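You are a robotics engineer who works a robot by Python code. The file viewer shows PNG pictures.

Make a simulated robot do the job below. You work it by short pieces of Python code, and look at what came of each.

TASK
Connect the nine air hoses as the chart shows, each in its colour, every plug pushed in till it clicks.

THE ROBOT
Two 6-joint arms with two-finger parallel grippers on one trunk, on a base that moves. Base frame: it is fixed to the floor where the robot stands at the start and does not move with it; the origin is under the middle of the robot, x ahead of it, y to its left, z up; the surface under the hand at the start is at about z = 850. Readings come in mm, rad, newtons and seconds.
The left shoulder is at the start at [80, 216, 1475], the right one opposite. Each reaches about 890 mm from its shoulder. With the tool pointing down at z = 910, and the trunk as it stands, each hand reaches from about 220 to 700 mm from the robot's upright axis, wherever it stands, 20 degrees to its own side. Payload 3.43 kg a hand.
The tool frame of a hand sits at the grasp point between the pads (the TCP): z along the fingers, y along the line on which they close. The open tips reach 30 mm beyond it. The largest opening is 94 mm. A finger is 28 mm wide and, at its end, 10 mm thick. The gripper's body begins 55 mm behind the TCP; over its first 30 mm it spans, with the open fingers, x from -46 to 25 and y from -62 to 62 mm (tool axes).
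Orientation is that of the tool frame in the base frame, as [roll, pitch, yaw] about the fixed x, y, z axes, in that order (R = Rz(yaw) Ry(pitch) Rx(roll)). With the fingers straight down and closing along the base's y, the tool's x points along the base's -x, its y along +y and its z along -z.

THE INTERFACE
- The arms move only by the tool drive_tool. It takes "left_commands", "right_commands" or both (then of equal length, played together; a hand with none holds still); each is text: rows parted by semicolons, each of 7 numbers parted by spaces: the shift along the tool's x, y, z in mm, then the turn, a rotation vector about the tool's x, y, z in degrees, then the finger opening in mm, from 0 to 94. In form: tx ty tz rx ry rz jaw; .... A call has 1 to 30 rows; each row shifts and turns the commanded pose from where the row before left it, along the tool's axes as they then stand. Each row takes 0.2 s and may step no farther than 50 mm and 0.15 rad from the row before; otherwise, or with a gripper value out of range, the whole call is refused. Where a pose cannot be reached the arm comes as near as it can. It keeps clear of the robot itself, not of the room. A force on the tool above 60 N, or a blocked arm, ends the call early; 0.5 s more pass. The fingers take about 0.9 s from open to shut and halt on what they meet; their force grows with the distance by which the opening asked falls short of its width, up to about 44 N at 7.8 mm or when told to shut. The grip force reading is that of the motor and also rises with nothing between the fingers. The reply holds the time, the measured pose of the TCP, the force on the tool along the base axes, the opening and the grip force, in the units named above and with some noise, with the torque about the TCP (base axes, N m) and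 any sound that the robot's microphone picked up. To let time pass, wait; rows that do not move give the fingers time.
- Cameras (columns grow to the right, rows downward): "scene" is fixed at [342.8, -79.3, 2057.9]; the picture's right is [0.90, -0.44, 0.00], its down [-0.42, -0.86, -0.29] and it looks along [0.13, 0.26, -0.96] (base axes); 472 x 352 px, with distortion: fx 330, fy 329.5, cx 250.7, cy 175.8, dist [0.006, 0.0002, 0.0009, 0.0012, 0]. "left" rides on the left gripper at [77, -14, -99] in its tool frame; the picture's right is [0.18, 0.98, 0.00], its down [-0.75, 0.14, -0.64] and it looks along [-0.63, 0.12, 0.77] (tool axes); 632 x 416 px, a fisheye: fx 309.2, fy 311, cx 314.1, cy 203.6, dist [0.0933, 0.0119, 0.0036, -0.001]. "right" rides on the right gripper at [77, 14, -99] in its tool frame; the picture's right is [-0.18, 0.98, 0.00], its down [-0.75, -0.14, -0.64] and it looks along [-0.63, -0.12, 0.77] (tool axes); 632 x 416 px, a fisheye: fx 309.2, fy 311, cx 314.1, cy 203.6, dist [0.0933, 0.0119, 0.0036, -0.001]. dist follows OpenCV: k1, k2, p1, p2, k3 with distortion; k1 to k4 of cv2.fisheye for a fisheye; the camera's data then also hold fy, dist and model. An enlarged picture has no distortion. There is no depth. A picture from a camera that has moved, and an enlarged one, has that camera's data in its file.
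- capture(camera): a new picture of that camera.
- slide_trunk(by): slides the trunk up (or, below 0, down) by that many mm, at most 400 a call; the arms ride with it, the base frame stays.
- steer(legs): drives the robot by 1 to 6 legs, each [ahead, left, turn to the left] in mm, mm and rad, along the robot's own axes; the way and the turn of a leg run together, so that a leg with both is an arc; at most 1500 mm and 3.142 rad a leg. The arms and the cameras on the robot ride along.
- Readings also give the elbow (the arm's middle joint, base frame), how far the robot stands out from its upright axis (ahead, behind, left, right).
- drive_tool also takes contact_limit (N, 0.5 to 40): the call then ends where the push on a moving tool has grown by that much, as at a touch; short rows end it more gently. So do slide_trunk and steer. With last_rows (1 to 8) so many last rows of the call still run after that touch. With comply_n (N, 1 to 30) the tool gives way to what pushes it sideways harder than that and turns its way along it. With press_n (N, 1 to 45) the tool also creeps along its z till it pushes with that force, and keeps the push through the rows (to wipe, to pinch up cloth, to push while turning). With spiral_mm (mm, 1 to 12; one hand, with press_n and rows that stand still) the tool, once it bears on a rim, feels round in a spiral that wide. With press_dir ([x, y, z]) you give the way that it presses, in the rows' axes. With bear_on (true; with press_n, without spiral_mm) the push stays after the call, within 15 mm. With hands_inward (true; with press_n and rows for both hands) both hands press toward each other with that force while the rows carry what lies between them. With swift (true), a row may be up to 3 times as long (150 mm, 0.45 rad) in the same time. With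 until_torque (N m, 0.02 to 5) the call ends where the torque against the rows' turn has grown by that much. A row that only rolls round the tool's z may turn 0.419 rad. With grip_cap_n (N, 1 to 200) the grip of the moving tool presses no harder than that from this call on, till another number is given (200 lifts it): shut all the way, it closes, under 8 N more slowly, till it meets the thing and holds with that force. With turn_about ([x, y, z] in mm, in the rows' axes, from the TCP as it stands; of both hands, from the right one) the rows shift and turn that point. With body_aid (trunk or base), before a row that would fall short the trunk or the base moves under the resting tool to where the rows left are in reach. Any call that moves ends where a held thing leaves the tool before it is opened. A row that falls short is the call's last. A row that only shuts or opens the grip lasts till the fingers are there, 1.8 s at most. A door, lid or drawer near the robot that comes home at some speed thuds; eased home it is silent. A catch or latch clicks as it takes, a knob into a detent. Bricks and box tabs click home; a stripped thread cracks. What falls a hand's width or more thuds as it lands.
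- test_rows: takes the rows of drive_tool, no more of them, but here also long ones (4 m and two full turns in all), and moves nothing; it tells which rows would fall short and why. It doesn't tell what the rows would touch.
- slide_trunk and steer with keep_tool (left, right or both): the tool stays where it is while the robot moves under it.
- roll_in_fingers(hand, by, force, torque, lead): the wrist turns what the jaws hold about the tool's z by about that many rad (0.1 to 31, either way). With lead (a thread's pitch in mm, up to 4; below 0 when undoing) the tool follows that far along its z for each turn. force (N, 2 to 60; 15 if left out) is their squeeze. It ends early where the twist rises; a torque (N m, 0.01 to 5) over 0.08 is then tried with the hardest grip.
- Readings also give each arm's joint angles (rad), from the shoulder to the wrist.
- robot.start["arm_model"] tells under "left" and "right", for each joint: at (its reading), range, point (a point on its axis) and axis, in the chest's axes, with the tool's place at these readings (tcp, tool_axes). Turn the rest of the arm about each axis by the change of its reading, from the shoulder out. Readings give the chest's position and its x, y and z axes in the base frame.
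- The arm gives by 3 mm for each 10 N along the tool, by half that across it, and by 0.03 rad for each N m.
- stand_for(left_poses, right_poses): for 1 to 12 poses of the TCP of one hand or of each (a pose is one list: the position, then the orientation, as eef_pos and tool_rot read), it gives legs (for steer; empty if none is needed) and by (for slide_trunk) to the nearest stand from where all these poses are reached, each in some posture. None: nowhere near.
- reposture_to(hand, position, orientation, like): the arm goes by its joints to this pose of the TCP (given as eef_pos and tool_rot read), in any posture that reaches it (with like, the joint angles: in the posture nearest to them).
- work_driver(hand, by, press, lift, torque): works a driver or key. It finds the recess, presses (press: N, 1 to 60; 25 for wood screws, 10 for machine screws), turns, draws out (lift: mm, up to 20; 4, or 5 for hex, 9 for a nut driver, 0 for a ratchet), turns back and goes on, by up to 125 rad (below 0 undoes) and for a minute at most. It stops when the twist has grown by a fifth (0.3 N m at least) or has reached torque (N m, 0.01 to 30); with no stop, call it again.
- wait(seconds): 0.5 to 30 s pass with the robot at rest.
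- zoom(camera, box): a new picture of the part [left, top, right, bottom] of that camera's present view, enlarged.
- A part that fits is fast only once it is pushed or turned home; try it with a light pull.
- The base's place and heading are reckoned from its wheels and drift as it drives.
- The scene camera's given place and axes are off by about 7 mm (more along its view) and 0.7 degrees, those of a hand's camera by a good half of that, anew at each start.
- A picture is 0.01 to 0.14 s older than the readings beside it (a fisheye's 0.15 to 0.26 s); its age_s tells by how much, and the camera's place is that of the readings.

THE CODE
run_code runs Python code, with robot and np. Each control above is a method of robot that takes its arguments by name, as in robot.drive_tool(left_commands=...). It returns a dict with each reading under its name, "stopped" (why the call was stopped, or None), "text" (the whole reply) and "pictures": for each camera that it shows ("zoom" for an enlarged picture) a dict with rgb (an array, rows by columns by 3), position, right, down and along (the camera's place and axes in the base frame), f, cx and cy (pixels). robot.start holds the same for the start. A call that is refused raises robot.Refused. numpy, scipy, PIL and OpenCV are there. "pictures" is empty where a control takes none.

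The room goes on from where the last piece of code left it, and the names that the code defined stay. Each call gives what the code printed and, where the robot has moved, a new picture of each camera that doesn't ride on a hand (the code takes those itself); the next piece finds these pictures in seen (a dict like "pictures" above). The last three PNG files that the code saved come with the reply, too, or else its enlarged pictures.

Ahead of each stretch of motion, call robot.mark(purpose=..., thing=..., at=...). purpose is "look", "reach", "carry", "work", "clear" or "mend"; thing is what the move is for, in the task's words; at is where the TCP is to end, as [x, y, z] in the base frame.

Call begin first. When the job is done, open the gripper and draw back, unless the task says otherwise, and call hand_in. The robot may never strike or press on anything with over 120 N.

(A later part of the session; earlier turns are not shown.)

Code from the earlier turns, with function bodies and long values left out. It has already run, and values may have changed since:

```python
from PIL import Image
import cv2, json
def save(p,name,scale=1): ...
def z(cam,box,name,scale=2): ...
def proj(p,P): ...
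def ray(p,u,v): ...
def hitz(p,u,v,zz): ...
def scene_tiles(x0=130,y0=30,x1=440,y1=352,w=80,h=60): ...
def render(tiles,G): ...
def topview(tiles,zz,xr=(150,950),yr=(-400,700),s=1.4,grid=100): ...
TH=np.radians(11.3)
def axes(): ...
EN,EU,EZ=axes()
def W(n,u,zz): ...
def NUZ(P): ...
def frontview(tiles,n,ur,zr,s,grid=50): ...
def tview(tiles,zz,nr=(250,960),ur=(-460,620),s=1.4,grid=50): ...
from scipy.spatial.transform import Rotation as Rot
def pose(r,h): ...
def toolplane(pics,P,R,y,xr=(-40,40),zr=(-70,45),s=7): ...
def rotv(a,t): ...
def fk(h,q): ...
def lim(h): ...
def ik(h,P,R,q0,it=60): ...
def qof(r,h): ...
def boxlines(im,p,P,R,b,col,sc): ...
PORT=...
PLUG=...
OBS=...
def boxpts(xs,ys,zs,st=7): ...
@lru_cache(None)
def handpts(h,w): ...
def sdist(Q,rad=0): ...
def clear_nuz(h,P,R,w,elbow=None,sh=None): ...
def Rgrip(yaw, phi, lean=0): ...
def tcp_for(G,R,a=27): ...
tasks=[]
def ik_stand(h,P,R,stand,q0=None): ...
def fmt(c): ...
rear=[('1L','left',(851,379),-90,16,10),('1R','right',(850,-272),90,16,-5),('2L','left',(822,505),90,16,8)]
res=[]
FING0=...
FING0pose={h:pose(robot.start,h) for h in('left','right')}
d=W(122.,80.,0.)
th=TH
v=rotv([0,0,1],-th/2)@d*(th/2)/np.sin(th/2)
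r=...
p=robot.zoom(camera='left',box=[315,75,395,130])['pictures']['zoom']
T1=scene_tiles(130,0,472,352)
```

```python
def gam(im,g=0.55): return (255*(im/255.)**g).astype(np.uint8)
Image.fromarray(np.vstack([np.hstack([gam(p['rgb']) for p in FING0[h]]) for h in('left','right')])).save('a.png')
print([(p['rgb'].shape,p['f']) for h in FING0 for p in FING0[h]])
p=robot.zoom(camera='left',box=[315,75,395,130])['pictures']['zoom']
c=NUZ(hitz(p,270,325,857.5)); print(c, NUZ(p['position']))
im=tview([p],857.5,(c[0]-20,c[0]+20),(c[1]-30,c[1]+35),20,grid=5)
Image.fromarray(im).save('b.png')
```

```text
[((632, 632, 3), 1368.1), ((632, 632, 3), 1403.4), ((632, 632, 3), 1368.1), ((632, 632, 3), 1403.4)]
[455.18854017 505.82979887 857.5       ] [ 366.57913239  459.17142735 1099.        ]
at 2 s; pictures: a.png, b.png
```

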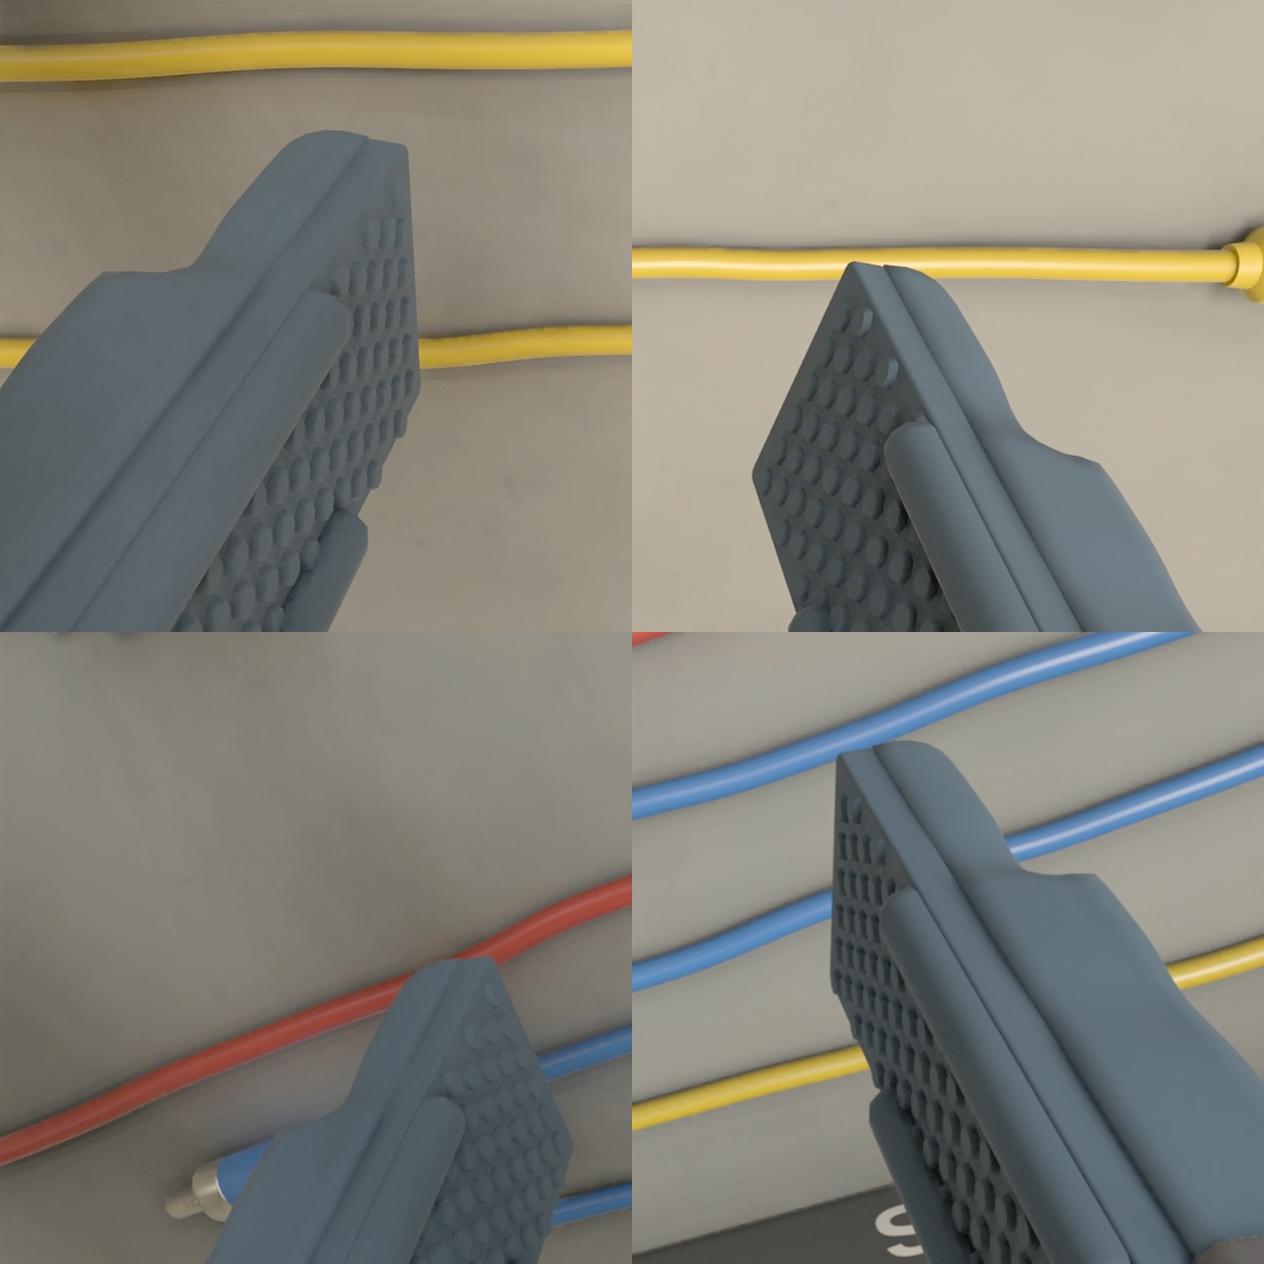

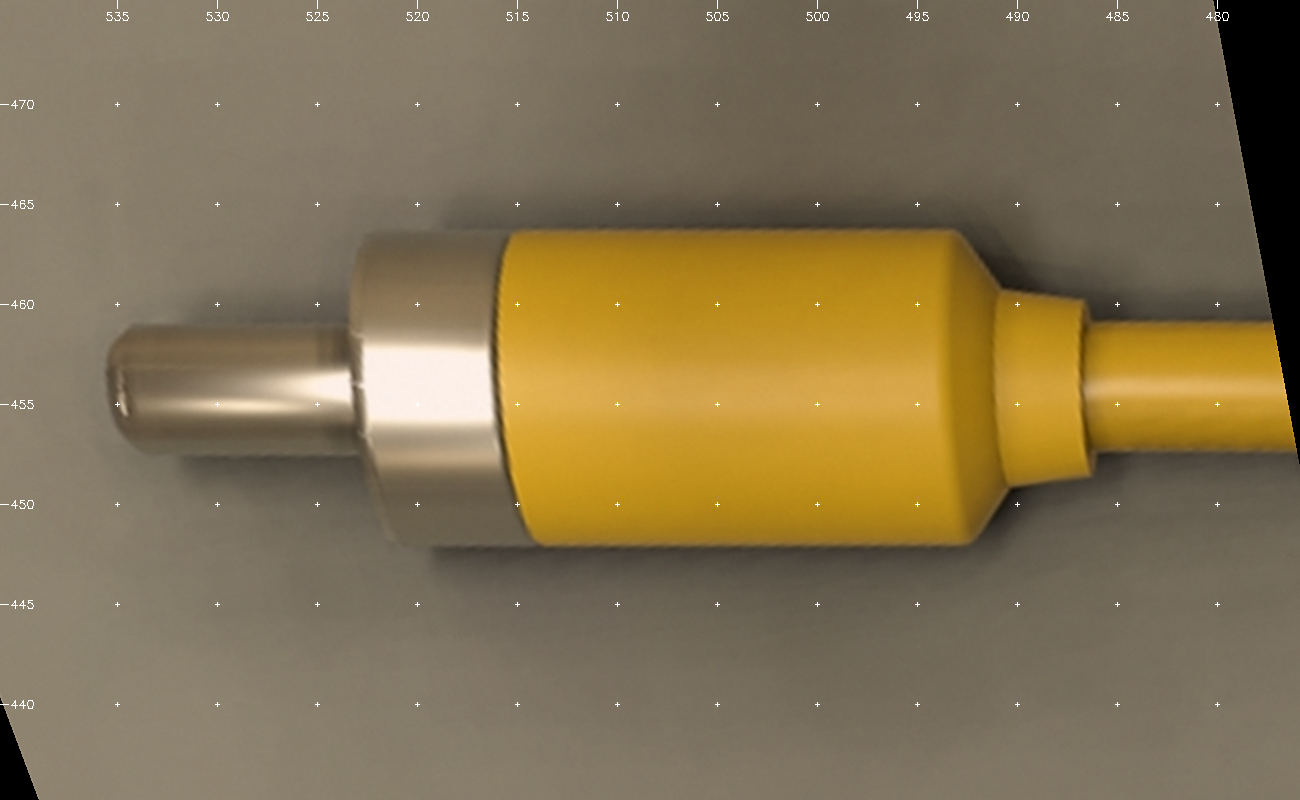

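```python
from scipy.optimize import least_squares
from scipy import ndimage as ndi
M=np.array([EN,EU,EZ])   # base -> nuz
CAL={c:np.zeros(6) for c in('left','right','scene')}
def camframe(p):
    A=M@np.array([p['right'],p['down'],p['along']],float).T
    U,_,Vt=np.linalg.svd(A); return M@np.array(p['position'],float),U@Vt
def apply_cal(C,A,c): return C+A@c[:3],A@Rot.from_rotvec(c[3:]).as_matrix()
def corr(p,cam):
    C,A=apply_cal(*camframe(p),CAL[cam]); q=dict(p); q.update(position=C,right=A[:,0],down=A[:,1],along=A[:,2]); return q   # camera in nuz
def camray(p,u,v):
    q=dict(p); q.update(position=np.zeros(3),right=[1,0,0],down=[0,1,0],along=[0,0,1]); return ray(q,u,v)[1]
def grab(cam): return robot.capture(camera=cam)['pictures'][cam]
def zoom_at(cam,raw,X,rad):
    q=corr(raw,cam); uv=proj(q,X); H_,W_=raw['rgb'].shape[:2]
    if not(3<uv[0]<W_-3 and 3<uv[1]<H_-3): return None
    s=max(rad*raw['f']/np.linalg.norm(np.array(X)-q['position'])*1.1,14)
    b=[int(max(0,uv[0]-s)),int(max(0,uv[1]-s)),int(min(W_,uv[0]+s)),int(min(H_,uv[1]+s))]
    try: return robot.zoom(camera=cam,box=b)['pictures']['zoom']
    except robot.Refused as e: print(e); return None
def colmask(rgb,col):
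    f=cv2.GaussianBlur(rgb.astype(np.float32),(0,0),1.0); R_,G_,B_=f[...,0],f[...,1],f[...,2]; mx=f.max(2)+8
    if col=='y': return ((R_-B_)/mx>0.58)&(G_/mx>0.5)&(R_>45)
    if col=='b': return ((B_-R_)/mx>0.36)&(B_>68)&((B_-G_)/mx>0.17)
    return ((R_-G_)/mx>0.45)&(R_>45)
def plug_edges(C,X,d):
    # X: axis point 18 mm behind the collar's front, d: direction of the pin
    v=C-X; vp=v-(v@d)*d; D=np.linalg.norm(vp); e1=vp/D; e2=np.cross(d,e1); a0=np.arccos(7.5/D); pts=[]
    for sg in(-1,1):
        nrm=np.cos(a0)*e1+sg*np.sin(a0)*e2
        for s in np.linspace(-10.5,9.5,10): pts.append(X+s*d+7.5*nrm)
    for a in np.linspace(-1.1,1.1,12): pts.append(X+11*d+7.5*(np.cos(a)*e1+np.sin(a)*e2))
    return np.array(pts)
def sdf(m): return (ndi.distance_transform_edt(~m)-ndi.distance_transform_edt(m)).astype(np.float32)
def dirv(yaw,pitch=0): return np.array([np.cos(yaw)*np.cos(pitch),np.sin(yaw)*np.cos(pitch),np.sin(pitch)])
def fit_plug(zp,cam,X0,yaw0,col,search=14):
    q=corr(zp,cam); m=colmask(zp['rgb'],col); C=q['position']; X0=np.array(X0,float)
    mm=np.linalg.norm(X0-C)/zp['f']*float((X0-C)@q['along']/np.linalg.norm(X0-C))
    m=ndi.binary_closing(m,iterations=max(1,int(0.8/mm))); m=ndi.binary_fill_holes(m); S=sdf(m)*mm
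    def look(P):
        uv=proj(q,P); return ndi.map_coordinates(S,[uv[...,1],uv[...,0]],order=1,mode='nearest')
    def res(x): return look(plug_edges(C,np.array([x[0],x[1],X0[2]]),dirv(x[2])))
    E0=plug_edges(C,X0,dirv(yaw0)); g=np.arange(-search,search+.1,1.5); off=np.stack(np.meshgrid(g,g,[0.],indexing='ij'),-1).reshape(-1,3)
    cost=np.minimum(np.abs(look(E0[None]+off[:,None])),3).mean(1)+0.5*np.clip(look(X0+off)+5,0,6)
    o=off[cost.argmin()]
    s=least_squares(res,[X0[0]+o[0],X0[1]+o[1],yaw0],loss='soft_l1',f_scale=0.3,x_scale=[1,1,0.1],diff_step=None)
    X=np.array([s.x[0],s.x[1],X0[2]]); e=np.abs(s.fun).mean()
    im=zp['rgb'].copy()
    for uv in proj(q,plug_edges(C,X,dirv(s.x[2]))): cv2.circle(im,(int(uv[0]),int(uv[1])),3,(0,255,0),-1)
    return X,s.x[2],e,im
def fit_port(zp,cam,X0,search=12):
    q=corr(zp,cam); s=6; h=search+12; g=np.arange(-h*s,h*s+1)/s
    G=np.stack(np.broadcast_arrays(X0[0],X0[1]-g[None,:],X0[2]-g[:,None]),-1); uv=proj(q,G).astype(np.float32)
    im=cv2.remap(zp['rgb'],uv[...,0],uv[...,1],cv2.INTER_LINEAR); f=im.astype(np.float32)
    ch=(f[...,2]-f[...,0])/(f[...,2]+f[...,0]+30)
    t=np.arange(-10*s,10*s+1)/s; r=np.hypot(t[None],t[:,None])
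    Tm=(np.clip((7.5-r)*2,-1,1)*(r>4.9)*(r<9.7)).astype(np.float32); Tm=np.where(Tm>0,Tm/Tm[Tm>0].sum(),-Tm/Tm[Tm<0].sum()).astype(np.float32)
    c=cv2.matchTemplate(ch,Tm,cv2.TM_CCORR); i,j=np.unravel_index(c.argmax(),c.shape)
    if not(0<i<c.shape[0]-1 and 0<j<c.shape[1]-1): return np.array(X0),0,im
    di=(c[i-1,j]-c[i+1,j])/(2*(c[i-1,j]-2*c[i,j]+c[i+1,j])); dj=(c[i,j-1]-c[i,j+1])/(2*(c[i,j-1]-2*c[i,j]+c[i,j+1]))
    ii=i+di+10*s; jj=j+dj+10*s
    X=np.array([X0[0],X0[1]-(jj/s-h),X0[2]-(ii/s-h)])
    cv2.circle(im,(int(round(jj)),int(round(ii))),10*s,(0,255,0),1)
    return X,float(c[i,j]),im
def sheet(ims,name,w=300,cols=5):
    T=[]
    for lab,im in ims:
        im=cv2.resize(im,(w,int(w*im.shape[0]/im.shape[1])),interpolation=cv2.INTER_AREA)[:w]; im=np.vstack([im,np.zeros((w-im.shape[0],w,3),np.uint8)]); im=gam(im,0.75)
        cv2.putText(im,lab,(4,16),0,0.5,(255,255,255),1); T.append(im)
    if not T: return
    cols=min(cols,len(T))
    while len(T)%cols: T.append(np.zeros_like(T[0]))
    Image.fromarray(np.vstack([np.hstack(T[i:i+cols]) for i in range(0,len(T),cols)])).save(name)
COL=dict(zip('123456789','byybbryby'))
PT={}; YAW={}
for k in PLUG:
    for (n,u),s,yw in zip(PLUG[k],'LR',(np.pi/2,-np.pi/2)): PT[k+s]=np.array([n,u,857.5],float); YAW[k+s]=yw
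for nm,u in PORT.items(): PT[nm]=np.array([713,u,893.])
OBSV=[]; VIEWN=[0]
def observe(cam,names,search=12,add=True,verbose=True):
    raw=grab(cam); VIEWN[0]+=1; out=[]; ims=[]
    for nm in names:
        isplug=nm[0].isdigit(); zp=zoom_at(cam,raw,PT[nm],(24 if isplug else 13)+search)
        if zp is None: continue
        if isplug: X,yw,e,im=fit_plug(zp,cam,PT[nm],YAW[nm],COL[nm[0]],search); ok=e<0.45
        else: X,e,im=fit_port(zp,cam,PT[nm],search); yw=0; ok=e>0.3
        q=corr(zp,cam); C,A=camframe(zp); d=np.array([q['right'],q['down'],q['along']])@(X-q['position'])
        o=dict(cam=cam,view=VIEWN[0],name=nm,C=C,A=A,d=d/np.linalg.norm(d),X=X,yaw=yw,e=e)
        if verbose: print(cam,nm,X.round(1),'d',(X-PT[nm]).round(1),'yaw',round(np.degrees(yw),1),'e',round(e,2),'' if ok else 'BAD')
        ims.append((f"{cam[0]} {nm} {e:.2f}",im))
        if ok:
            out.append(o)
            if add: OBSV.append(o)
    return out,ims
o1,i1=observe('left',['7L','5L','3L','A','B','C'])
o2,i2=observe('right',['4L','3R','HOLD','FREE','P','A','B','C','G','H','OPEN','SHUT'])
sheet(i1+i2,'a.png')
o3,i3=observe('scene',[k+s for k in '123456789' for s in 'LR']+[n for n in PORT if n not in('AIR','P','A','B')],search=6)
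sheet(i3,'b.png',220,7)
```

```text
left 7L [455.7 503.3 857.5] d [-9.3  3.3  0. ] yaw 90.2 e 0.24 
left 5L [582.8 428.7 857.5] d [-6.2 -9.3  0. ] yaw 89.9 e 0.27 
left 3L [664.3 497.7 857.5] d [-3.7 -7.3  0. ] yaw 90.2 e 0.18 
left A [713. 167. 893.] d [0. 0. 0.] yaw 0.0 e 0 BAD
left B [713. 134. 893.] d [0. 0. 0.] yaw 0.0 e 0 BAD
left C [713.  114.4 894.5] d [ 0.  13.4  1.5] yaw 0.0 e 0.81 
right 4L [619.7 287.1 857.5] d [-5.3 -2.9  0. ] yaw 92.2 e 0.57 BAD
right 3R [ 660.3 -138.5  857.5] d [-7.7  7.5  0. ] yaw -90.8 e 0.51 BAD
right HOLD [713.  390.6 885.8] d [ 0.   7.3 -7.2] yaw 0.0 e 0.69 
right FREE [713.  349.3 885.4] d [ 0.   5.7 -7.6] yaw 0.0 e 0.73 
right P [713.  201.  884.2] d [ 0.   1.  -8.8] yaw 0.0 e 0.76 
right A [713.  166.6 883.9] d [ 0.  -0.4 -9.1] yaw 0.0 e 0.73 
right B [713.  132.1 883.6] d [ 0.  -1.9 -9.4] yaw 0.0 e 0.75 
right C [713.   97.7 883.3] d [ 0.  -3.3 -9.7] yaw 0.0 e 0.7 
right G [713.  -40.4 882.1] d [  0.   -8.9 -10.9] yaw 0.0 e 0.61 
right H [713.  -75.  881.8] d [  0.  -10.5 -11.2] yaw 0.0 e 0.61 
right OPEN [ 713. -144.  893.] d [0. 0. 0.] yaw 0.0 e 0 BAD
right SHUT [ 713. -192.  893.] d [0. 0. 0.] yaw 0.0 e 0 BAD
scene 1L [850.9 376.8 857.5] d [-0.1 -2.2  0. ] yaw 89.8 e 0.59 BAD
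scene 1R [ 849.6 -271.5  857.5] d [-0.4  0.5  0. ] yaw -90.6 e 0.75 BAD
scene 2L [822.  502.  857.5] d [-0. -3.  0.] yaw 89.4 e 0.48 BAD
scene 2R [ 823.8 -146.5  857.5] d [0.8 0.5 0. ] yaw -86.8 e 1.04 BAD
scene 3L [668.  502.1 857.5] d [-0.  -2.9  0. ] yaw 90.9 e 0.48 BAD
scene 3R [ 668.  -146.5  857.5] d [ 0.  -0.5  0. ] yaw -90.0 e 0.39 
scene 4L [625.2 288.2 857.5] d [ 0.2 -1.8  0. ] yaw 90.3 e 0.54 BAD
scene 4R [ 625.7 -360.4  857.5] d [-0.3 -0.4  0. ] yaw -88.8 e 0.48 BAD
scene 5L [588.8 434.9 857.5] d [-0.2 -3.1  0. ] yaw 90.2 e 0.55 BAD
scene 5R [ 589.1 -213.5  857.5] d [0.1 1.5 0. ] yaw -90.4 e 0.59 BAD
scene 6L [566.9 290.9 857.5] d [ 0.9 -1.1  0. ] yaw 89.7 e 0.52 BAD
scene 6R [ 561.2 -357.6  857.5] d [0.2 1.4 0. ] yaw -90.8 e 0.41 
scene 7L [469.8 509.7 857.5] d [4.8 9.7 0. ] yaw 70.3 e 8.86 BAD
scene 7R [ 472.  -141.1  857.5] d [0.  0.9 0. ] yaw -88.1 e 0.29 
scene 8L [381.7 411.8 857.5] d [ 3.7 -8.2  0. ] yaw 90.4 e 0.53 BAD
scene 8R [ 454.7 -228.   857.5] d [-1.3  1.   0. ] yaw -93.2 e 1.58 BAD
scene 9L [408.9 302.6 857.5] d [-0.1  1.6  0. ] yaw 90.5 e 0.45 
scene 9R [ 411.9 -345.7  857.5] d [-0.1  1.3  0. ] yaw -89.2 e 0.36 
scene OUT [713.  511.9 893.4] d [ 0.  -0.1  0.4] yaw 0.0 e 0.37 
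scene BACK [713.  455.5 893.6] d [ 0.  -0.5  0.6] yaw 0.0 e 0.37 
scene HOLD [713.  383.3 893.8] d [ 0.  -0.   0.8] yaw 0.0 e 0.39 
scene FREE [713.  343.2 894. ] d [ 0.  -0.4  1. ] yaw 0.0 e 0.4 
scene C [713.  100.5 894.8] d [ 0.  -0.5  1.8] yaw 0.0 e 0.37 
scene D [713.   67.4 895. ] d [ 0.  -0.6  2. ] yaw 0.0 e 0.35 
scene E [713.   34.3 895.1] d [ 0.  -0.7  2.1] yaw 0.0 e 0.42 
scene F [713.    1.3 895.1] d [ 0.  -0.2  2.1] yaw 0.0 e 0.41 
scene G [713.  -31.9 895.1] d [ 0.  -0.4  2.1] yaw 0.0 e 0.45 
scene H [713.  -64.9 895.4] d [ 0.  -0.4  2.4] yaw 0.0 e 0.52 
scene OPEN [ 713.  -144.   895.5] d [0.  0.  2.5] yaw 0.0 e 0.49 
scene SHUT [ 713.  -192.1  895.8] d [ 0.  -0.1  2.8] yaw 0.0 e 0.47 
scene LEFT [ 713.  -281.1  896.1] d [ 0.  -0.1  3.1] yaw 0.0 e 0.46 
scene RIGHT [ 713.  -335.2  896.3] d [ 0.  -0.2  3.3] yaw 0.0 e 0.45
at 2 s; pictures: a.png, b.png
```

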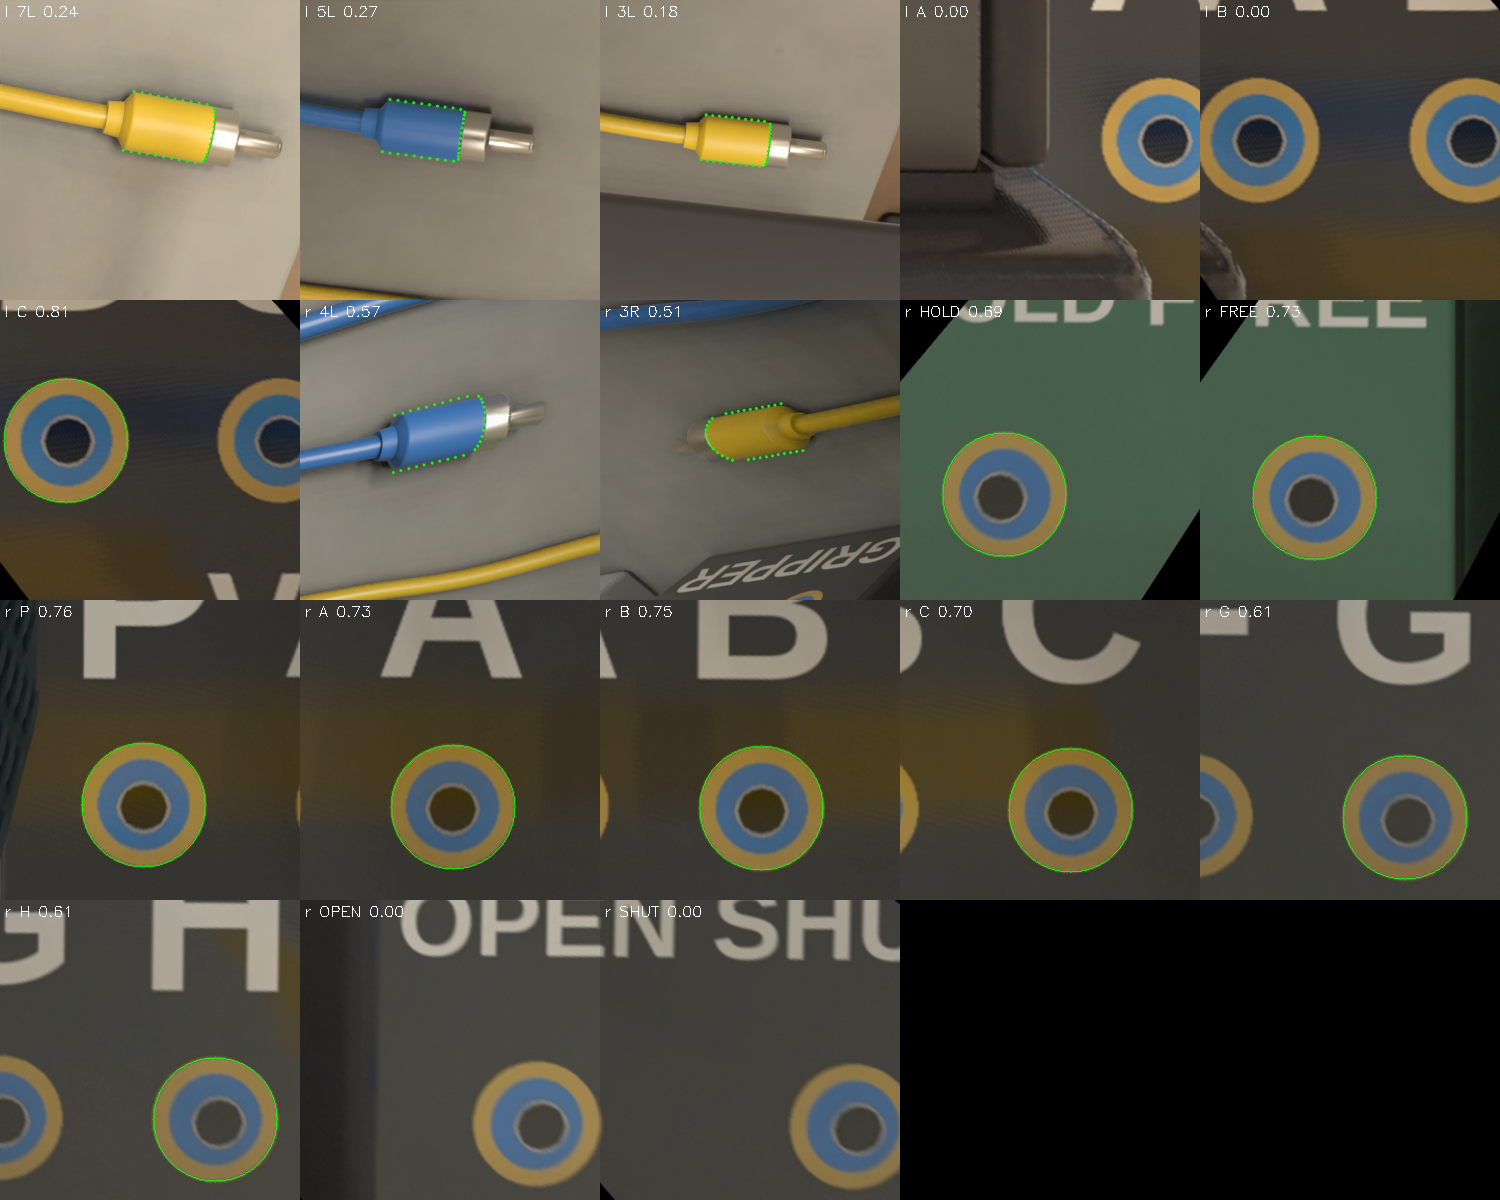

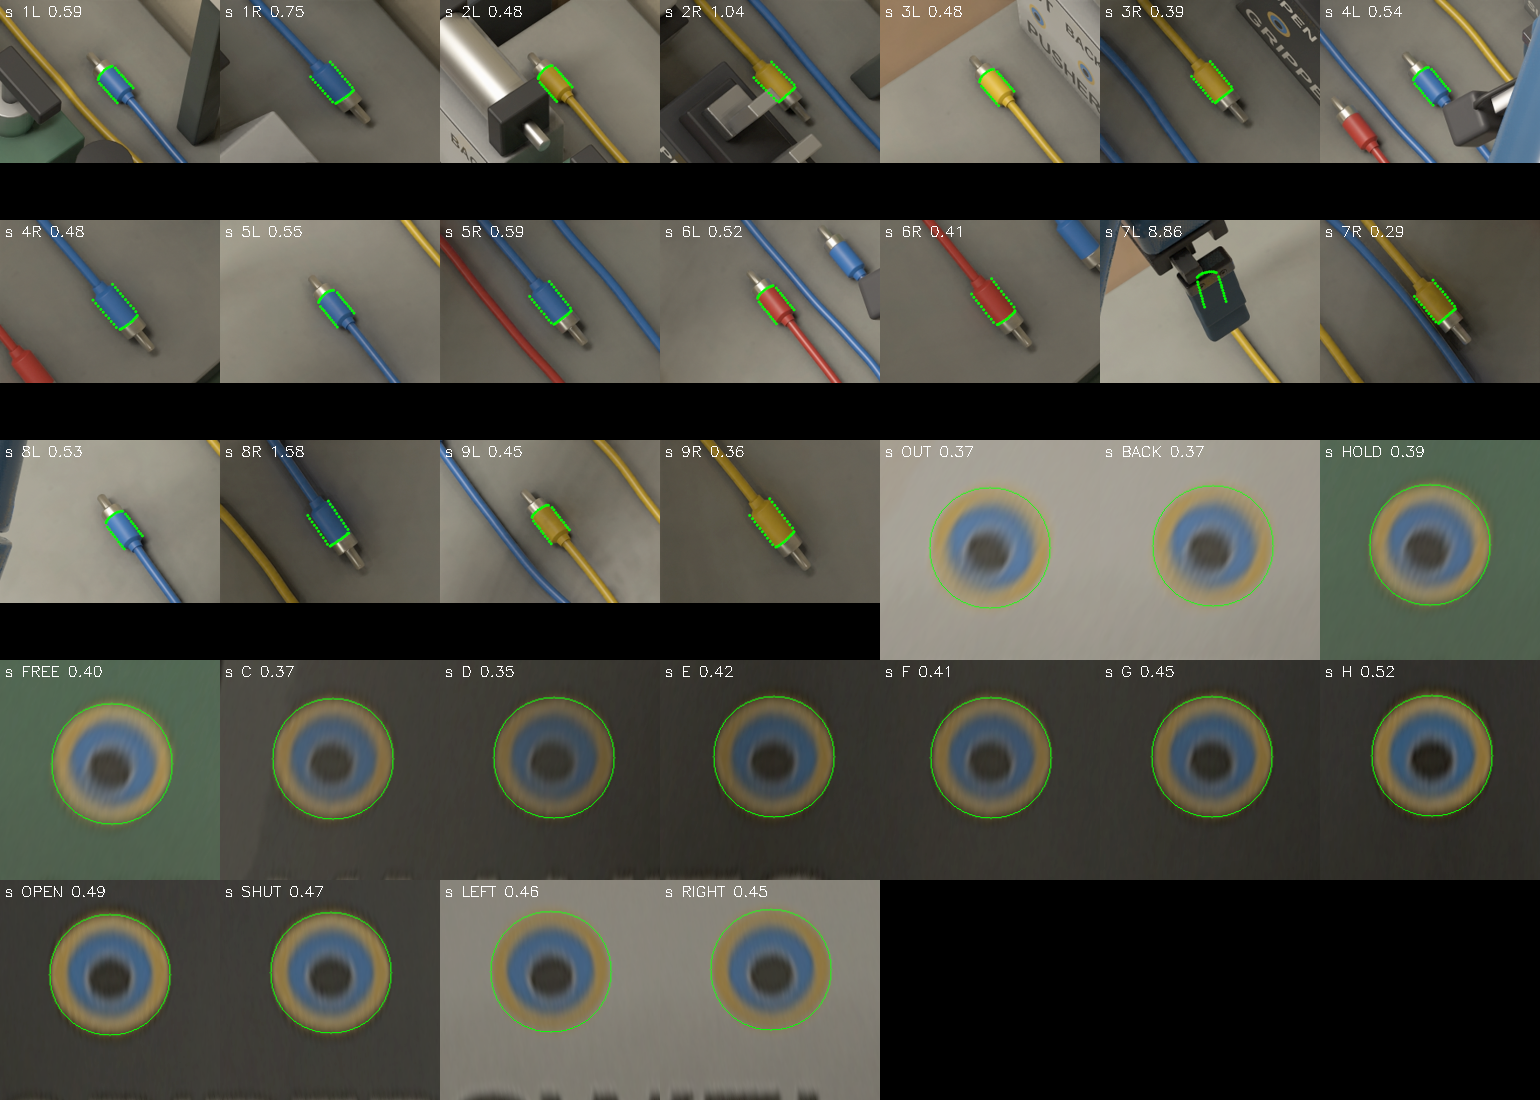

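```python
PR=7.15
def plug_edges(C,X,d):
    v=C-X; vp=v-(v@d)*d; D=np.linalg.norm(vp); e1=vp/D; e2=np.cross(d,e1); a0=np.arccos(PR/D); pts=[]
    for sg in(-1,1):
        nrm=np.cos(a0)*e1+sg*np.sin(a0)*e2
        for s in np.linspace(-9.5,9.5,10): pts.append(X+s*d+PR*nrm)
    for a in np.linspace(-1.1,1.1,12): pts.append(X+11*d+PR*(np.cos(a)*e1+np.sin(a)*e2))
    return np.array(pts)
def colmask(rgb,col):
    f=cv2.GaussianBlur(rgb.astype(np.float32),(0,0),1.0); R_,G_,B_=f[...,0],f[...,1],f[...,2]; mx=f.max(2)+8
    if col=='y': return ((R_-B_)/mx>0.52)&(G_/mx>0.5)&(R_>40)
    if col=='b': return ((B_-R_)/mx>0.27)&(B_>40)&((B_-G_)/mx>0.13)
    return ((R_-G_)/mx>0.4)&(R_>35)
for o in OBSV:
    if o['cam']=='left' and o['name']=='C': o['name']='B'
FOBS=[]
def add_finger(h,zp,Pt,Rt,uv,sx,sy,w):
    C,A=camframe(zp); Pt=M@Pt; Rt=M@Rt
    FOBS.append(dict(cam=h,C=Rt.T@(C-Pt),A=Rt.T@A,d=camray(zp,*uv),sx=sx,sy=sy,w=w))
for h,data in(('left',[[(408,146),(421,392)],[(218,261),(120,477)]]),('right',[[(493,324),(574,511)],[(205,122),(200,358)]])):
    for zp,sy,(a,b) in zip(FING0[h],(-1,1),data):
        add_finger(h,zp,*FING0pose[h],a,1,sy,94.1); add_finger(h,zp,*FING0pose[h],b,-1,sy,94.1)
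print(FOBS[0]['C'],FOBS[-1]['C'])
GEO=dict(nf=713.,k=0.,zp=893.,zt=850.,e=1.,fx=14.,fz=30.)
ZT_PRIOR=[850.,2.]
EXTRA=[]
def BA(verbose=True):
    global PT
    names=sorted({o['name'] for o in OBSV}); plugs=[n for n in names if n[0].isdigit()]; ports=[n for n in names if not n[0].isdigit()]
    views=sorted({o['view'] for o in OBSV if o['cam']!='scene'}); cams=['left','right','scene']; gk=list(GEO)
    x0=np.r_[np.concatenate([CAL[c] for c in cams]),[GEO[k] for k in gk],np.concatenate([PT0.get(n,PT.get(n))[:2] for n in plugs]),[PT[n][1] for n in ports],np.zeros(6*len(views))]
    i1=18+len(gk); i2=i1+2*len(plugs); i3=i2+len(ports)
    ci=np.array([cams.index(o['cam']) for o in OBSV]); vi=np.array([views.index(o['view']) if o['cam']!='scene' else -1 for o in OBSV]); ni=np.array([(plugs+ports).index(o['name']) for o in OBSV])
    Cs=np.array([o['C'] for o in OBSV]); As=np.array([o['A'] for o in OBSV]); ds=np.array([o['d'] for o in OBSV]); isp=ni<len(plugs)
    def unpack(x):
        g=dict(zip(gk,x[18:i1])); pl=x[i1:i2].reshape(-1,2); pu=x[i2:i3]
        P=np.vstack([np.c_[pl,np.full(len(pl),g['zt']+PR)],np.c_[g['nf']+g['k']*(pu-80)/1000,pu,np.full(len(pu),g['zp'])]])
        return x[:18].reshape(3,6),g,P,np.vstack([x[i3:].reshape(-1,6),np.zeros(6)])
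    def res(x,raw=False):
        c,g,P,V=unpack(x); cc=c[ci]+V[vi]
        C=Cs+np.einsum('nij,nj->ni',As,cc[:,:3]); A=As@Rot.from_rotvec(cc[:,3:]).as_matrix(); D=np.einsum('nij,nj->ni',A,ds)
        v=P[ni]-C; dist=np.linalg.norm(v,axis=1); e=v-(v*D).sum(1)[:,None]*D
        if raw: return e
        sg=np.where(ci==2,np.where(isp,0.6,0.25),np.where(isp,0.2+dist/1000,0.08+dist/1500))
        out=[(e/sg[:,None]).ravel()]
        for f in FOBS:
            C,A=apply_cal(f['C'],f['A'],c[cams.index(f['cam'])]); X=np.array([f['sx']*g['fx'],f['sy']*(f['w']/2+g['e']),g['fz']]); D=A@f['d']; v=X-C; out.append((v-(v@D)*D)/0.3)
        out+=[c[0]/([3]*3+[.005]*3),c[1]/([3]*3+[.005]*3),c[2]/([12]*3+[.015]*3),(V[:-1]/([.4]*3+[.0015]*3)).ravel(),[(g['zt']-ZT_PRIOR[0])/ZT_PRIOR[1],(g['e']-1)/1.5,(g['fx']-14)/.4,(g['fz']-30)/.5]]
        for fn in EXTRA: out.append(np.atleast_1d(fn(g,dict(zip(plugs+ports,P)))))
        return np.concatenate(out)
    s=least_squares(res,x0,loss='soft_l1',f_scale=2,x_scale='jac')
    c,g,P,V=unpack(s.x)
    for i,k in enumerate(cams): CAL[k]=c[i]
    GEO.update(g)
    for n,p in zip(plugs+ports,P):
        PT0[n]=p
        if n not in MOVED: PT[n]=p
    for n in PORT:
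        if n not in ports: PT[n]=np.array([g['nf']+g['k']*(PT[n][1]-80)/1000,PT[n][1],g['zp']])
    sd=np.sqrt(np.diag(np.linalg.pinv(s.jac.T@s.jac)))
    if verbose:
        for i,k in enumerate(cams): print(k,c[i,:3].round(2),np.degrees(c[i,3:]).round(2),'sd',sd[6*i:6*i+3].round(2))
        print({k:(round(g[k],2),round(sd[18+i],2)) for i,k in enumerate(gk)})
        e=np.linalg.norm(res(s.x,True),axis=1); print('res mean',e.mean().round(2),[(OBSV[i]['cam'],OBSV[i]['name'],e[i].round(2)) for i in np.argsort(-e)[:5]])
PT0={}; MOVED=set()
BA()
OBSV.clear()
for n in PORT:
    if n not in PT0: PT[n][1]+=PT['C'][1]-PORT['C']
o1,i1=observe('left',['7L','5L','3L','A','B','C'],search=8)
o2,i2=observe('right',['4L','3R','HOLD','FREE','P','A','B','C','G','H','OPEN','SHUT'],search=8)
o3,i3=observe('scene',[k+s for k in '123456789' for s in 'LR' if k+s not in('7L','2R')]+[n for n in PORT if n not in('AIR','P','A','B')],search=10,verbose=False)
print(len(o3))
BA()
for n in PT: print(n,PT[n].round(1),end='; ')
```

```text
[ 78.82081722 -14.03296757 -98.412929  ] [ 77.82283719  14.23510469 -99.86945382]
left [ 2.42 -0.09  7.77] [ 0.05  0.01 -0.1 ] sd [0.61 0.75 2.36]
right [-1.43 -0.25 -6.07] [-0.01 -0.01 -0.5 ] sd [0.54 0.88 2.58]
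scene [-2.26  1.23 -0.59] [-0.21 -0.22 -0.12] sd [10.02  9.82  9.52]
{'nf': (np.float64(702.83), np.float64(2.12)), 'k': (np.float64(-4.58), np.float64(3.87)), 'zp': (np.float64(897.42), np.float64(3.12)), 'zt': (np.float64(850.0), np.float64(2.0)), 'e': (np.float64(1.04), np.float64(0.79)), 'fx': (np.float64(13.91), np.float64(0.24)), 'fz': (np.float64(29.98), np.float64(0.49))}
res mean 0.02 [('right', 'FREE', np.float64(0.05)), ('left', 'B', np.float64(0.05)), ('right', 'H', np.float64(0.05)), ('scene', 'D', np.float64(0.03)), ('scene', 'G', np.float64(0.03))]
left 7L [457.7 505.1 857.2] d [ 0.  -0.2  0. ] yaw 90.2 e 0.06 
left 5L [581.8 432.5 857.2] d [-0.  -0.1  0. ] yaw 90.0 e 0.08 
left 3L [661.1 500.  857.2] d [-0.  -0.1  0. ] yaw 89.9 e 0.18 
left A [702.4 166.1 897.6] d [0.  0.3 0.2] yaw 0.0 e 0.7 
left B [702.6 133.1 897.6] d [0.  0.3 0.2] yaw 0.0 e 0.7 
left C [702.7 100.2 897.5] d [0.  0.4 0.1] yaw 0.0 e 0.65 
right 4L [615.2 287.9 857.5] d [-9.8 -2.1  0. ] yaw 90.4 e 0.07 
right 3R [ 660.2 -149.4  857.2] d [ 0.6 -3.1  0. ] yaw -89.3 e 0.11 
right HOLD [701.5 381.  897.3] d [ 0.   0.  -0.2] yaw 0.0 e 0.62 
right FREE [701.6 341.2 897.3] d [ 0.   0.  -0.2] yaw 0.0 e 0.64 
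right P [702.3 198.7 897.4] d [ 0.  -0.  -0.1] yaw 0.0 e 0.68 
right A [702.4 165.7 897.4] d [ 0.  -0.  -0.1] yaw 0.0 e 0.66 
right B [702.6 132.6 897.4] d [ 0.  -0.1 -0.1] yaw 0.0 e 0.66 
right C [702.7  99.8 897.3] d [ 0.  -0.  -0.1] yaw 0.0 e 0.61 
right G [703.3 -32.1 897.3] d [ 0.  -0.1 -0.1] yaw 0.0 e 0.53 
right H [703.5 -65.1 897.3] d [ 0.  -0.2 -0.1] yaw 0.0 e 0.54 
right OPEN [ 703.9 -144.   897.3] d [ 0.  -0.3 -0.1] yaw 0.0 e 0.55 
right SHUT [ 704.1 -192.1  897.3] d [ 0.  -0.4 -0.1] yaw 0.0 e 0.54 
30
left [ 2.57 -0.23  9.25] [ 0.1  -0.05 -0.13] sd [0.44 0.67 1.66]
right [-1.31 -0.52 -4.34] [-0.02 -0.05 -0.44] sd [0.45 0.8  1.75]
scene [-3.71  2.    3.32] [-0.16 -0.11 -0.04] sd [8.95 8.13 5.3 ]
{'nf': (np.float64(703.47), np.float64(1.34)), 'k': (np.float64(-2.8), np.float64(2.65)), 'zp': (np.float64(896.3), np.float64(1.74)), 'zt': (np.float64(851.21), np.float64(1.67)), 'e': (np.float64(0.54), np.float64(0.56)), 'fx': (np.float64(13.78), np.float64(0.2)), 'fz': (np.float64(30.02), np.float64(0.49))}
res mean 0.03 [('scene', '4L', np.float64(0.15)), ('scene', '5L', np.float64(0.14)), ('left', '5L', np.float64(0.14)), ('right', '3R', np.float64(0.1)), ('scene', '3R', np.float64(0.1))]
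1L [840.2 375.  858.4]; 1R [ 839.9 -270.3  858.4]; 2L [811.3 499.5 858.4]; 2R [ 823.  -147.   857.5]; 3L [658.1 499.4 858.4]; 3R [ 659.6 -146.   858.4]; 4L [615.9 286.7 858.4]; 4R [ 617.5 -359.1  858.4]; 5L [579.8 432.7 858.4]; 5R [ 581.2 -212.6  858.4]; 6L [558.2 289.6 858.4]; 6R [ 553.4 -356.4  858.4]; 7L [457.3 504.6 858.4]; 7R [ 464.2 -140.9  858.4]; 8L [373.6 409.9 858.4]; 8R [ 448.1 -227.6  858.4]; 9L [400.9 301.1 858.4]; 9R [ 404.8 -344.9  858.4]; OUT [702.3 507.7 896.3]; BACK [702.4 452.  896.3]; HOLD [702.6 380.4 896.3]; FREE [702.7 340.6 896.3]; AIR [702.9 269.8 896.3]; P [703.1 198.4 896.3]; A [703.2 165.5 896.3]; B [703.3 132.5 896.3]; C [703.4  99.7 896.3]; D [703.5  66.9 896.3]; E [703.6  34.  896.3]; F [703.7   1.1 896.3]; G [703.8 -31.8 896.3]; H [703.9 -64.6 896.3]; OPEN [ 704.1 -143.3  896.3]; SHUT [ 704.2 -191.3  896.3]; LEFT [ 704.5 -279.8  896.3]; RIGHT [ 704.6 -333.8  896.3];
at 2 s; pictures: 208_zoom.png, 209_zoom.png, 210_zoom.png
```

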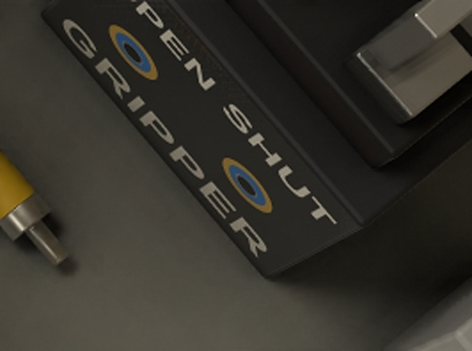

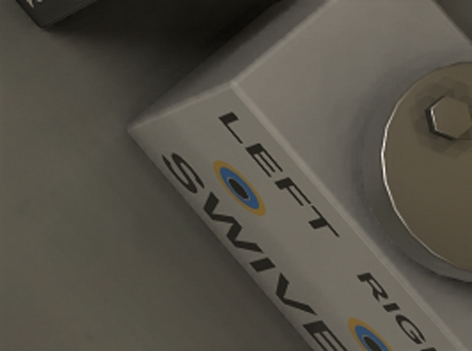

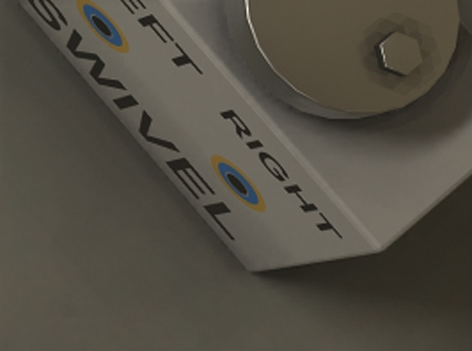

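```python
from scipy.interpolate import CubicSpline,PchipInterpolator
from scipy.spatial.transform import Slerp
OB=np.array(list(OBS.values()),float)+np.array([-9.5,-1.5,1.])[None,:,None]
H2=('left','right')
S=None; LOG=[]; PAIRS={h:[] for h in H2}
def upd(r,show=True):
    global S
    S=r; LOG.append({k:v for k,v in r.items() if k!='pictures'})
    if show:
        print('t',r['clock'],'stopped:',r['stopped'])
        for h in H2:
            P,R=cur(h); print(' ',h,'tcp',P.round(1),'F',(M@np.array(r[h+'_ft_force'])).round(1),'w',r[h+'_gripper_width'],'g',r[h+'_grip_force'])
        known=('clock','left_','right_','trunk travel','robot x','stands out','chest ')
        for ln in r['text'].split('\n'):
            if not ln.startswith(known) or 'mean' in ln: print('  >',ln)
    return r
def cur(h):
    P,R=pose(S,h); return M@P,M@R
def stand():
    c=M@np.array(S['chest position']); ax=M@np.array(S['chest axes'][0]); return (c[0],c[1],np.arctan2(ax[1],ax[0]),c[2])
def B(P): return [round(float(x),1) for x in M.T@np.array(P,float)]
def ease(N,a=0.25,b=0.3):
    t=np.linspace(0,1,2001); v=np.minimum(1,np.minimum((t+1e-3)/a if a else 1,(1-t+1e-3)/b if b else 1)); v=np.sin(v*np.pi/2)
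    s=np.cumsum(v); s=(s-s[0])/(s[-1]-s[0]); return np.interp(np.arange(1,N+1)/N,t,s)
def traj(keys,N,a=0.25,b=0.3):
    # keys: list of (s,P,R,w); P, R or w may be None
    s=ease(N,a,b)
    kp=[(k[0],k[1]) for k in keys if k[1] is not None]; kr=[(k[0],k[2]) for k in keys if k[2] is not None]; kw=[(k[0],k[3]) for k in keys if k[3] is not None]
    P=PchipInterpolator([k[0] for k in kp],np.array([k[1] for k in kp],float))(s)
    R=Slerp([k[0] for k in kr],Rot.from_matrix(np.array([k[1] for k in kr])))(np.clip(s,kr[0][0],kr[-1][0])).as_matrix()
    w=np.interp(s,[k[0] for k in kw],[k[1] for k in kw])
    return list(zip(P,R,w))
def rows(start,T):
    P,R=start; out=[]
    for p,r,w in T:
        d=R.T@(p-P); rv=np.degrees(Rot.from_matrix(R.T@r).as_rotvec())
        out.append(' '.join(f"{x:.3f}" for x in(*d,*rv))+f" {w:.1f}"); P,R=p,r
    return '; '.join(out)
def check(TT,wheld=None,st=None,start=None):
    st=st or stand(); ok=True; pts={}
    for h,T in TT.items():
        q=qof(S,h) if start is None else None; P0,R0=cur(h) if start is None else start[h]; worst=[(1e9,'')]*3; me=0; mm=np.full(6,9.); ms=mr=0; zmin=1e9; pts[h]=[]
        for P,R,w in T:
            w=max(w,14)
            q,e,mg,el=ik_stand(h,P,R,st,q); c=clear_nuz(h,P,R,w,el); worst=[min(a,b) for a,b in zip(worst,c)]; me=max(me,e); mm=np.minimum(mm,mg)
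            ms=max(ms,np.linalg.norm(P-P0)); mr=max(mr,Rot.from_matrix(R0.T@R).magnitude()); P0,R0=P,R
            f,b=handpts(h,int(round(w))); A=np.vstack([f,b])@R.T+P; zmin=min(zmin,A[:,2].min()); pts[h].append((A[::3],np.linspace(P-205*R[:,2],el,8)))
        print(h,'clear',fmt(worst),'ikerr',round(me,1),'margins',mm.round(2),'step',round(ms),round(mr,3),'zmin',round(zmin,1))
        ok&=me<1 and ms<49.5 and mr<0.149 and min(x[0] for x in worst)>0
    if len(TT)==2:
        from scipy.spatial.distance import cdist
        d=min(min(cdist(a[0],b[0]).min(),cdist(a[1],b[1]).min()-85,cdist(a[0],b[1]).min()-44,cdist(a[1],b[0]).min()-44) for a,b in zip(pts['left'],pts['right'])); print('hands apart',round(d)); ok&=d>10
    return ok
def go(TT,show=True,**kw):
    return upd(robot.drive_tool(**{h+'_commands':rows(cur(h),T) for h,T in TT.items()},**kw),show)
def graspose(nm,phi=16,lean=0,flip=0,a=27.5,back=0):
    R=Rgrip(np.degrees(YAW[nm])+flip,phi,lean); return tcp_for(PT[nm]-back*dirv(YAW[nm]),R,a),R
S={k:v for k,v in dict(
 left_eef_pos=[342.5,552.5,1001.6],left_tool_rot=[3.141,0.001,-2.948],right_eef_pos=[603.9,273.7,1001.7],right_tool_rot=[3.14,0.003,-2.949]).items()}
S.update({'left_joint angles':[0.649,-0.105,0.0,2.091,0.0,-1.984,-0.648],'right_joint angles':[-0.581,0.527,0.0,1.236,0.0,-1.765,0.581],'chest position':[101.2,95.8,1474.9],'chest axes':[[0.9815,0.1915,0.0021]]})
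print(stand(),cur('left')[0],cur('right')[0])
TT={}
for h,nm,le in(('left','3L',-9),('right','3R',9)):
    P,R=graspose(nm,16,le); Pp=P-42*R[:,2]; P0,R0=cur(h)
    mid=(P0+Pp)/2+np.array([-25 if h=='right' else 10,0,20]); 
    TT[h]=traj([(0,P0,R0,94),(0.5,mid,None,None),(0.7,None,None,30),(0.92,None,R,None),(1,Pp,R,30)],20)
print(check(TT))
print(robot.test_rows(**{h+'_commands':rows(cur(h),T) for h,T in TT.items()})['text'])
```

```text
(np.float64(118.00984406335043), np.float64(74.11313449142273), np.float64(-0.0045334161236605325), np.float64(1474.9)) [ 444.12076525  474.67804444 1001.6       ] [ 645.82365198  150.06235554 1001.7       ]
left clear 25pusher 22cyl 69cyl ikerr 0.0 margins [1.22 1.06 0.48 2.64 0.02 1.71] step 14 0.11 zmin 888.0
right clear 24grip 22sol 68sol2 ikerr 0.0 margins [1.29 1.33 0.93 2.56 0.21 1.22] step 19 0.109 zmin 888.0
hands apart 249
True
every row is in reach
at 2 s; pictures: scene
```

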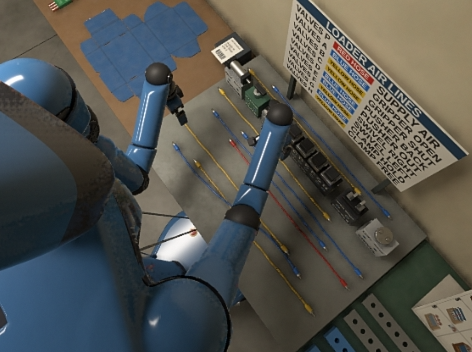

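```python
robot.mark(purpose='reach',thing='both plugs of a yellow hose (for VALVES C - PUSHER BACK)',at=B(graspose('3L',16,-9)[0]))
go(TT)
for h in H2: print(h,(cur(h)[0]-TT[h][-1][0]).round(2),np.degrees(Rot.from_matrix(cur(h)[1]@TT[h][-1][1].T).as_rotvec()).round(2))
def logmount():
    for h in H2:
        p=grab(h); C,A=camframe(p); P,R=cur(h); PAIRS[h].append((R.T@(C-P),R.T@A))
logmount(); print([PAIRS[h][-1][0].round(2) for h in H2])
o1,i1=observe('left',['3L','5L','OUT','BACK','7L'],search=7)
o2,i2=observe('right',['3R','5R','4R','6R','7R','8R','OPEN','SHUT','LEFT','RIGHT','H'],search=7)
sheet(i1+i2,'a.png')
save(grab('left'),'b.png',2); save(grab('right'),'c.png',2)
```

```text
t 6.9 stopped: None
  left tcp [649.7 481.4 922.2] F [-0.2  0.5 -0.3] w 29.8 g 0.0
  right tcp [ 648.1 -124.7  923.9] F [-0.4 -0.4 -0.4] w 29.9 g 0.1
  > left joints allow a turn about the tool's z of: [4.189, -1.571]
  > right joints allow a turn about the tool's z of: [1.222, -4.712]
left [ 2.05  1.15 -2.15] [-0.15 -0.13 -0.11]
right [-1.04  2.17 -0.45] [-0.05  0.48  0.02]
[array([ 77.1 , -14.05, -99.45]), array([ 77.95,  15.86, -98.45])]
left 3L [661.2 502.6 858.4] d [3.1 3.2 0. ] yaw 90.3 e 0.11 
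left 5L [583.3 436.5 858.4] d [3.5 3.7 0. ] yaw 90.2 e 0.12 
left OUT [702.3 505.3 900.1] d [ 0.  -2.4  3.8] yaw 0.0 e 0.37 
left BACK [702.4 453.  900.1] d [0.  1.  3.8] yaw 0.0 e 0.32 
left 7L [462.6 507.  858.4] d [5.3 2.5 0. ] yaw 89.4 e 0.12 
right 3R [ 661.7 -144.3  858.4] d [2.1 1.7 0. ] yaw -90.0 e 0.16 
right 5R [ 595.2 -182.2  858.4] d [14.  30.4  0. ] yaw -95.7 e 1.14 BAD
right 4R [ 622.3 -307.   858.4] d [ 4.8 52.1  0. ] yaw 119.3 e 2.75 BAD
right 6R [ 81.8  94.5 858.4] d [-471.6  450.9    0. ] yaw -507.5 e 12.97 BAD
right 7R [ 468.4 -140.1  858.4] d [4.3 0.8 0. ] yaw -88.3 e 0.16 
right 8R [ 452.2 -226.6  858.4] d [4.1 1.1 0. ] yaw -98.8 e 1.13 BAD
right OPEN [ 704.1 -138.9  898.6] d [0.  4.4 2.4] yaw 0.0 e 0.25 BAD
right SHUT [ 704.2 -184.6  898.6] d [0.  6.7 2.3] yaw 0.0 e 0.26 BAD
right LEFT [ 704.5 -282.   896.8] d [ 0.  -2.1  0.5] yaw 0.0 e 0.01 BAD
right RIGHT [ 704.6 -340.   890.1] d [ 0.  -6.2 -6.2] yaw 0.0 e 0.01 BAD
at 7 s; pictures: scene, a.png, b.png, c.png
```

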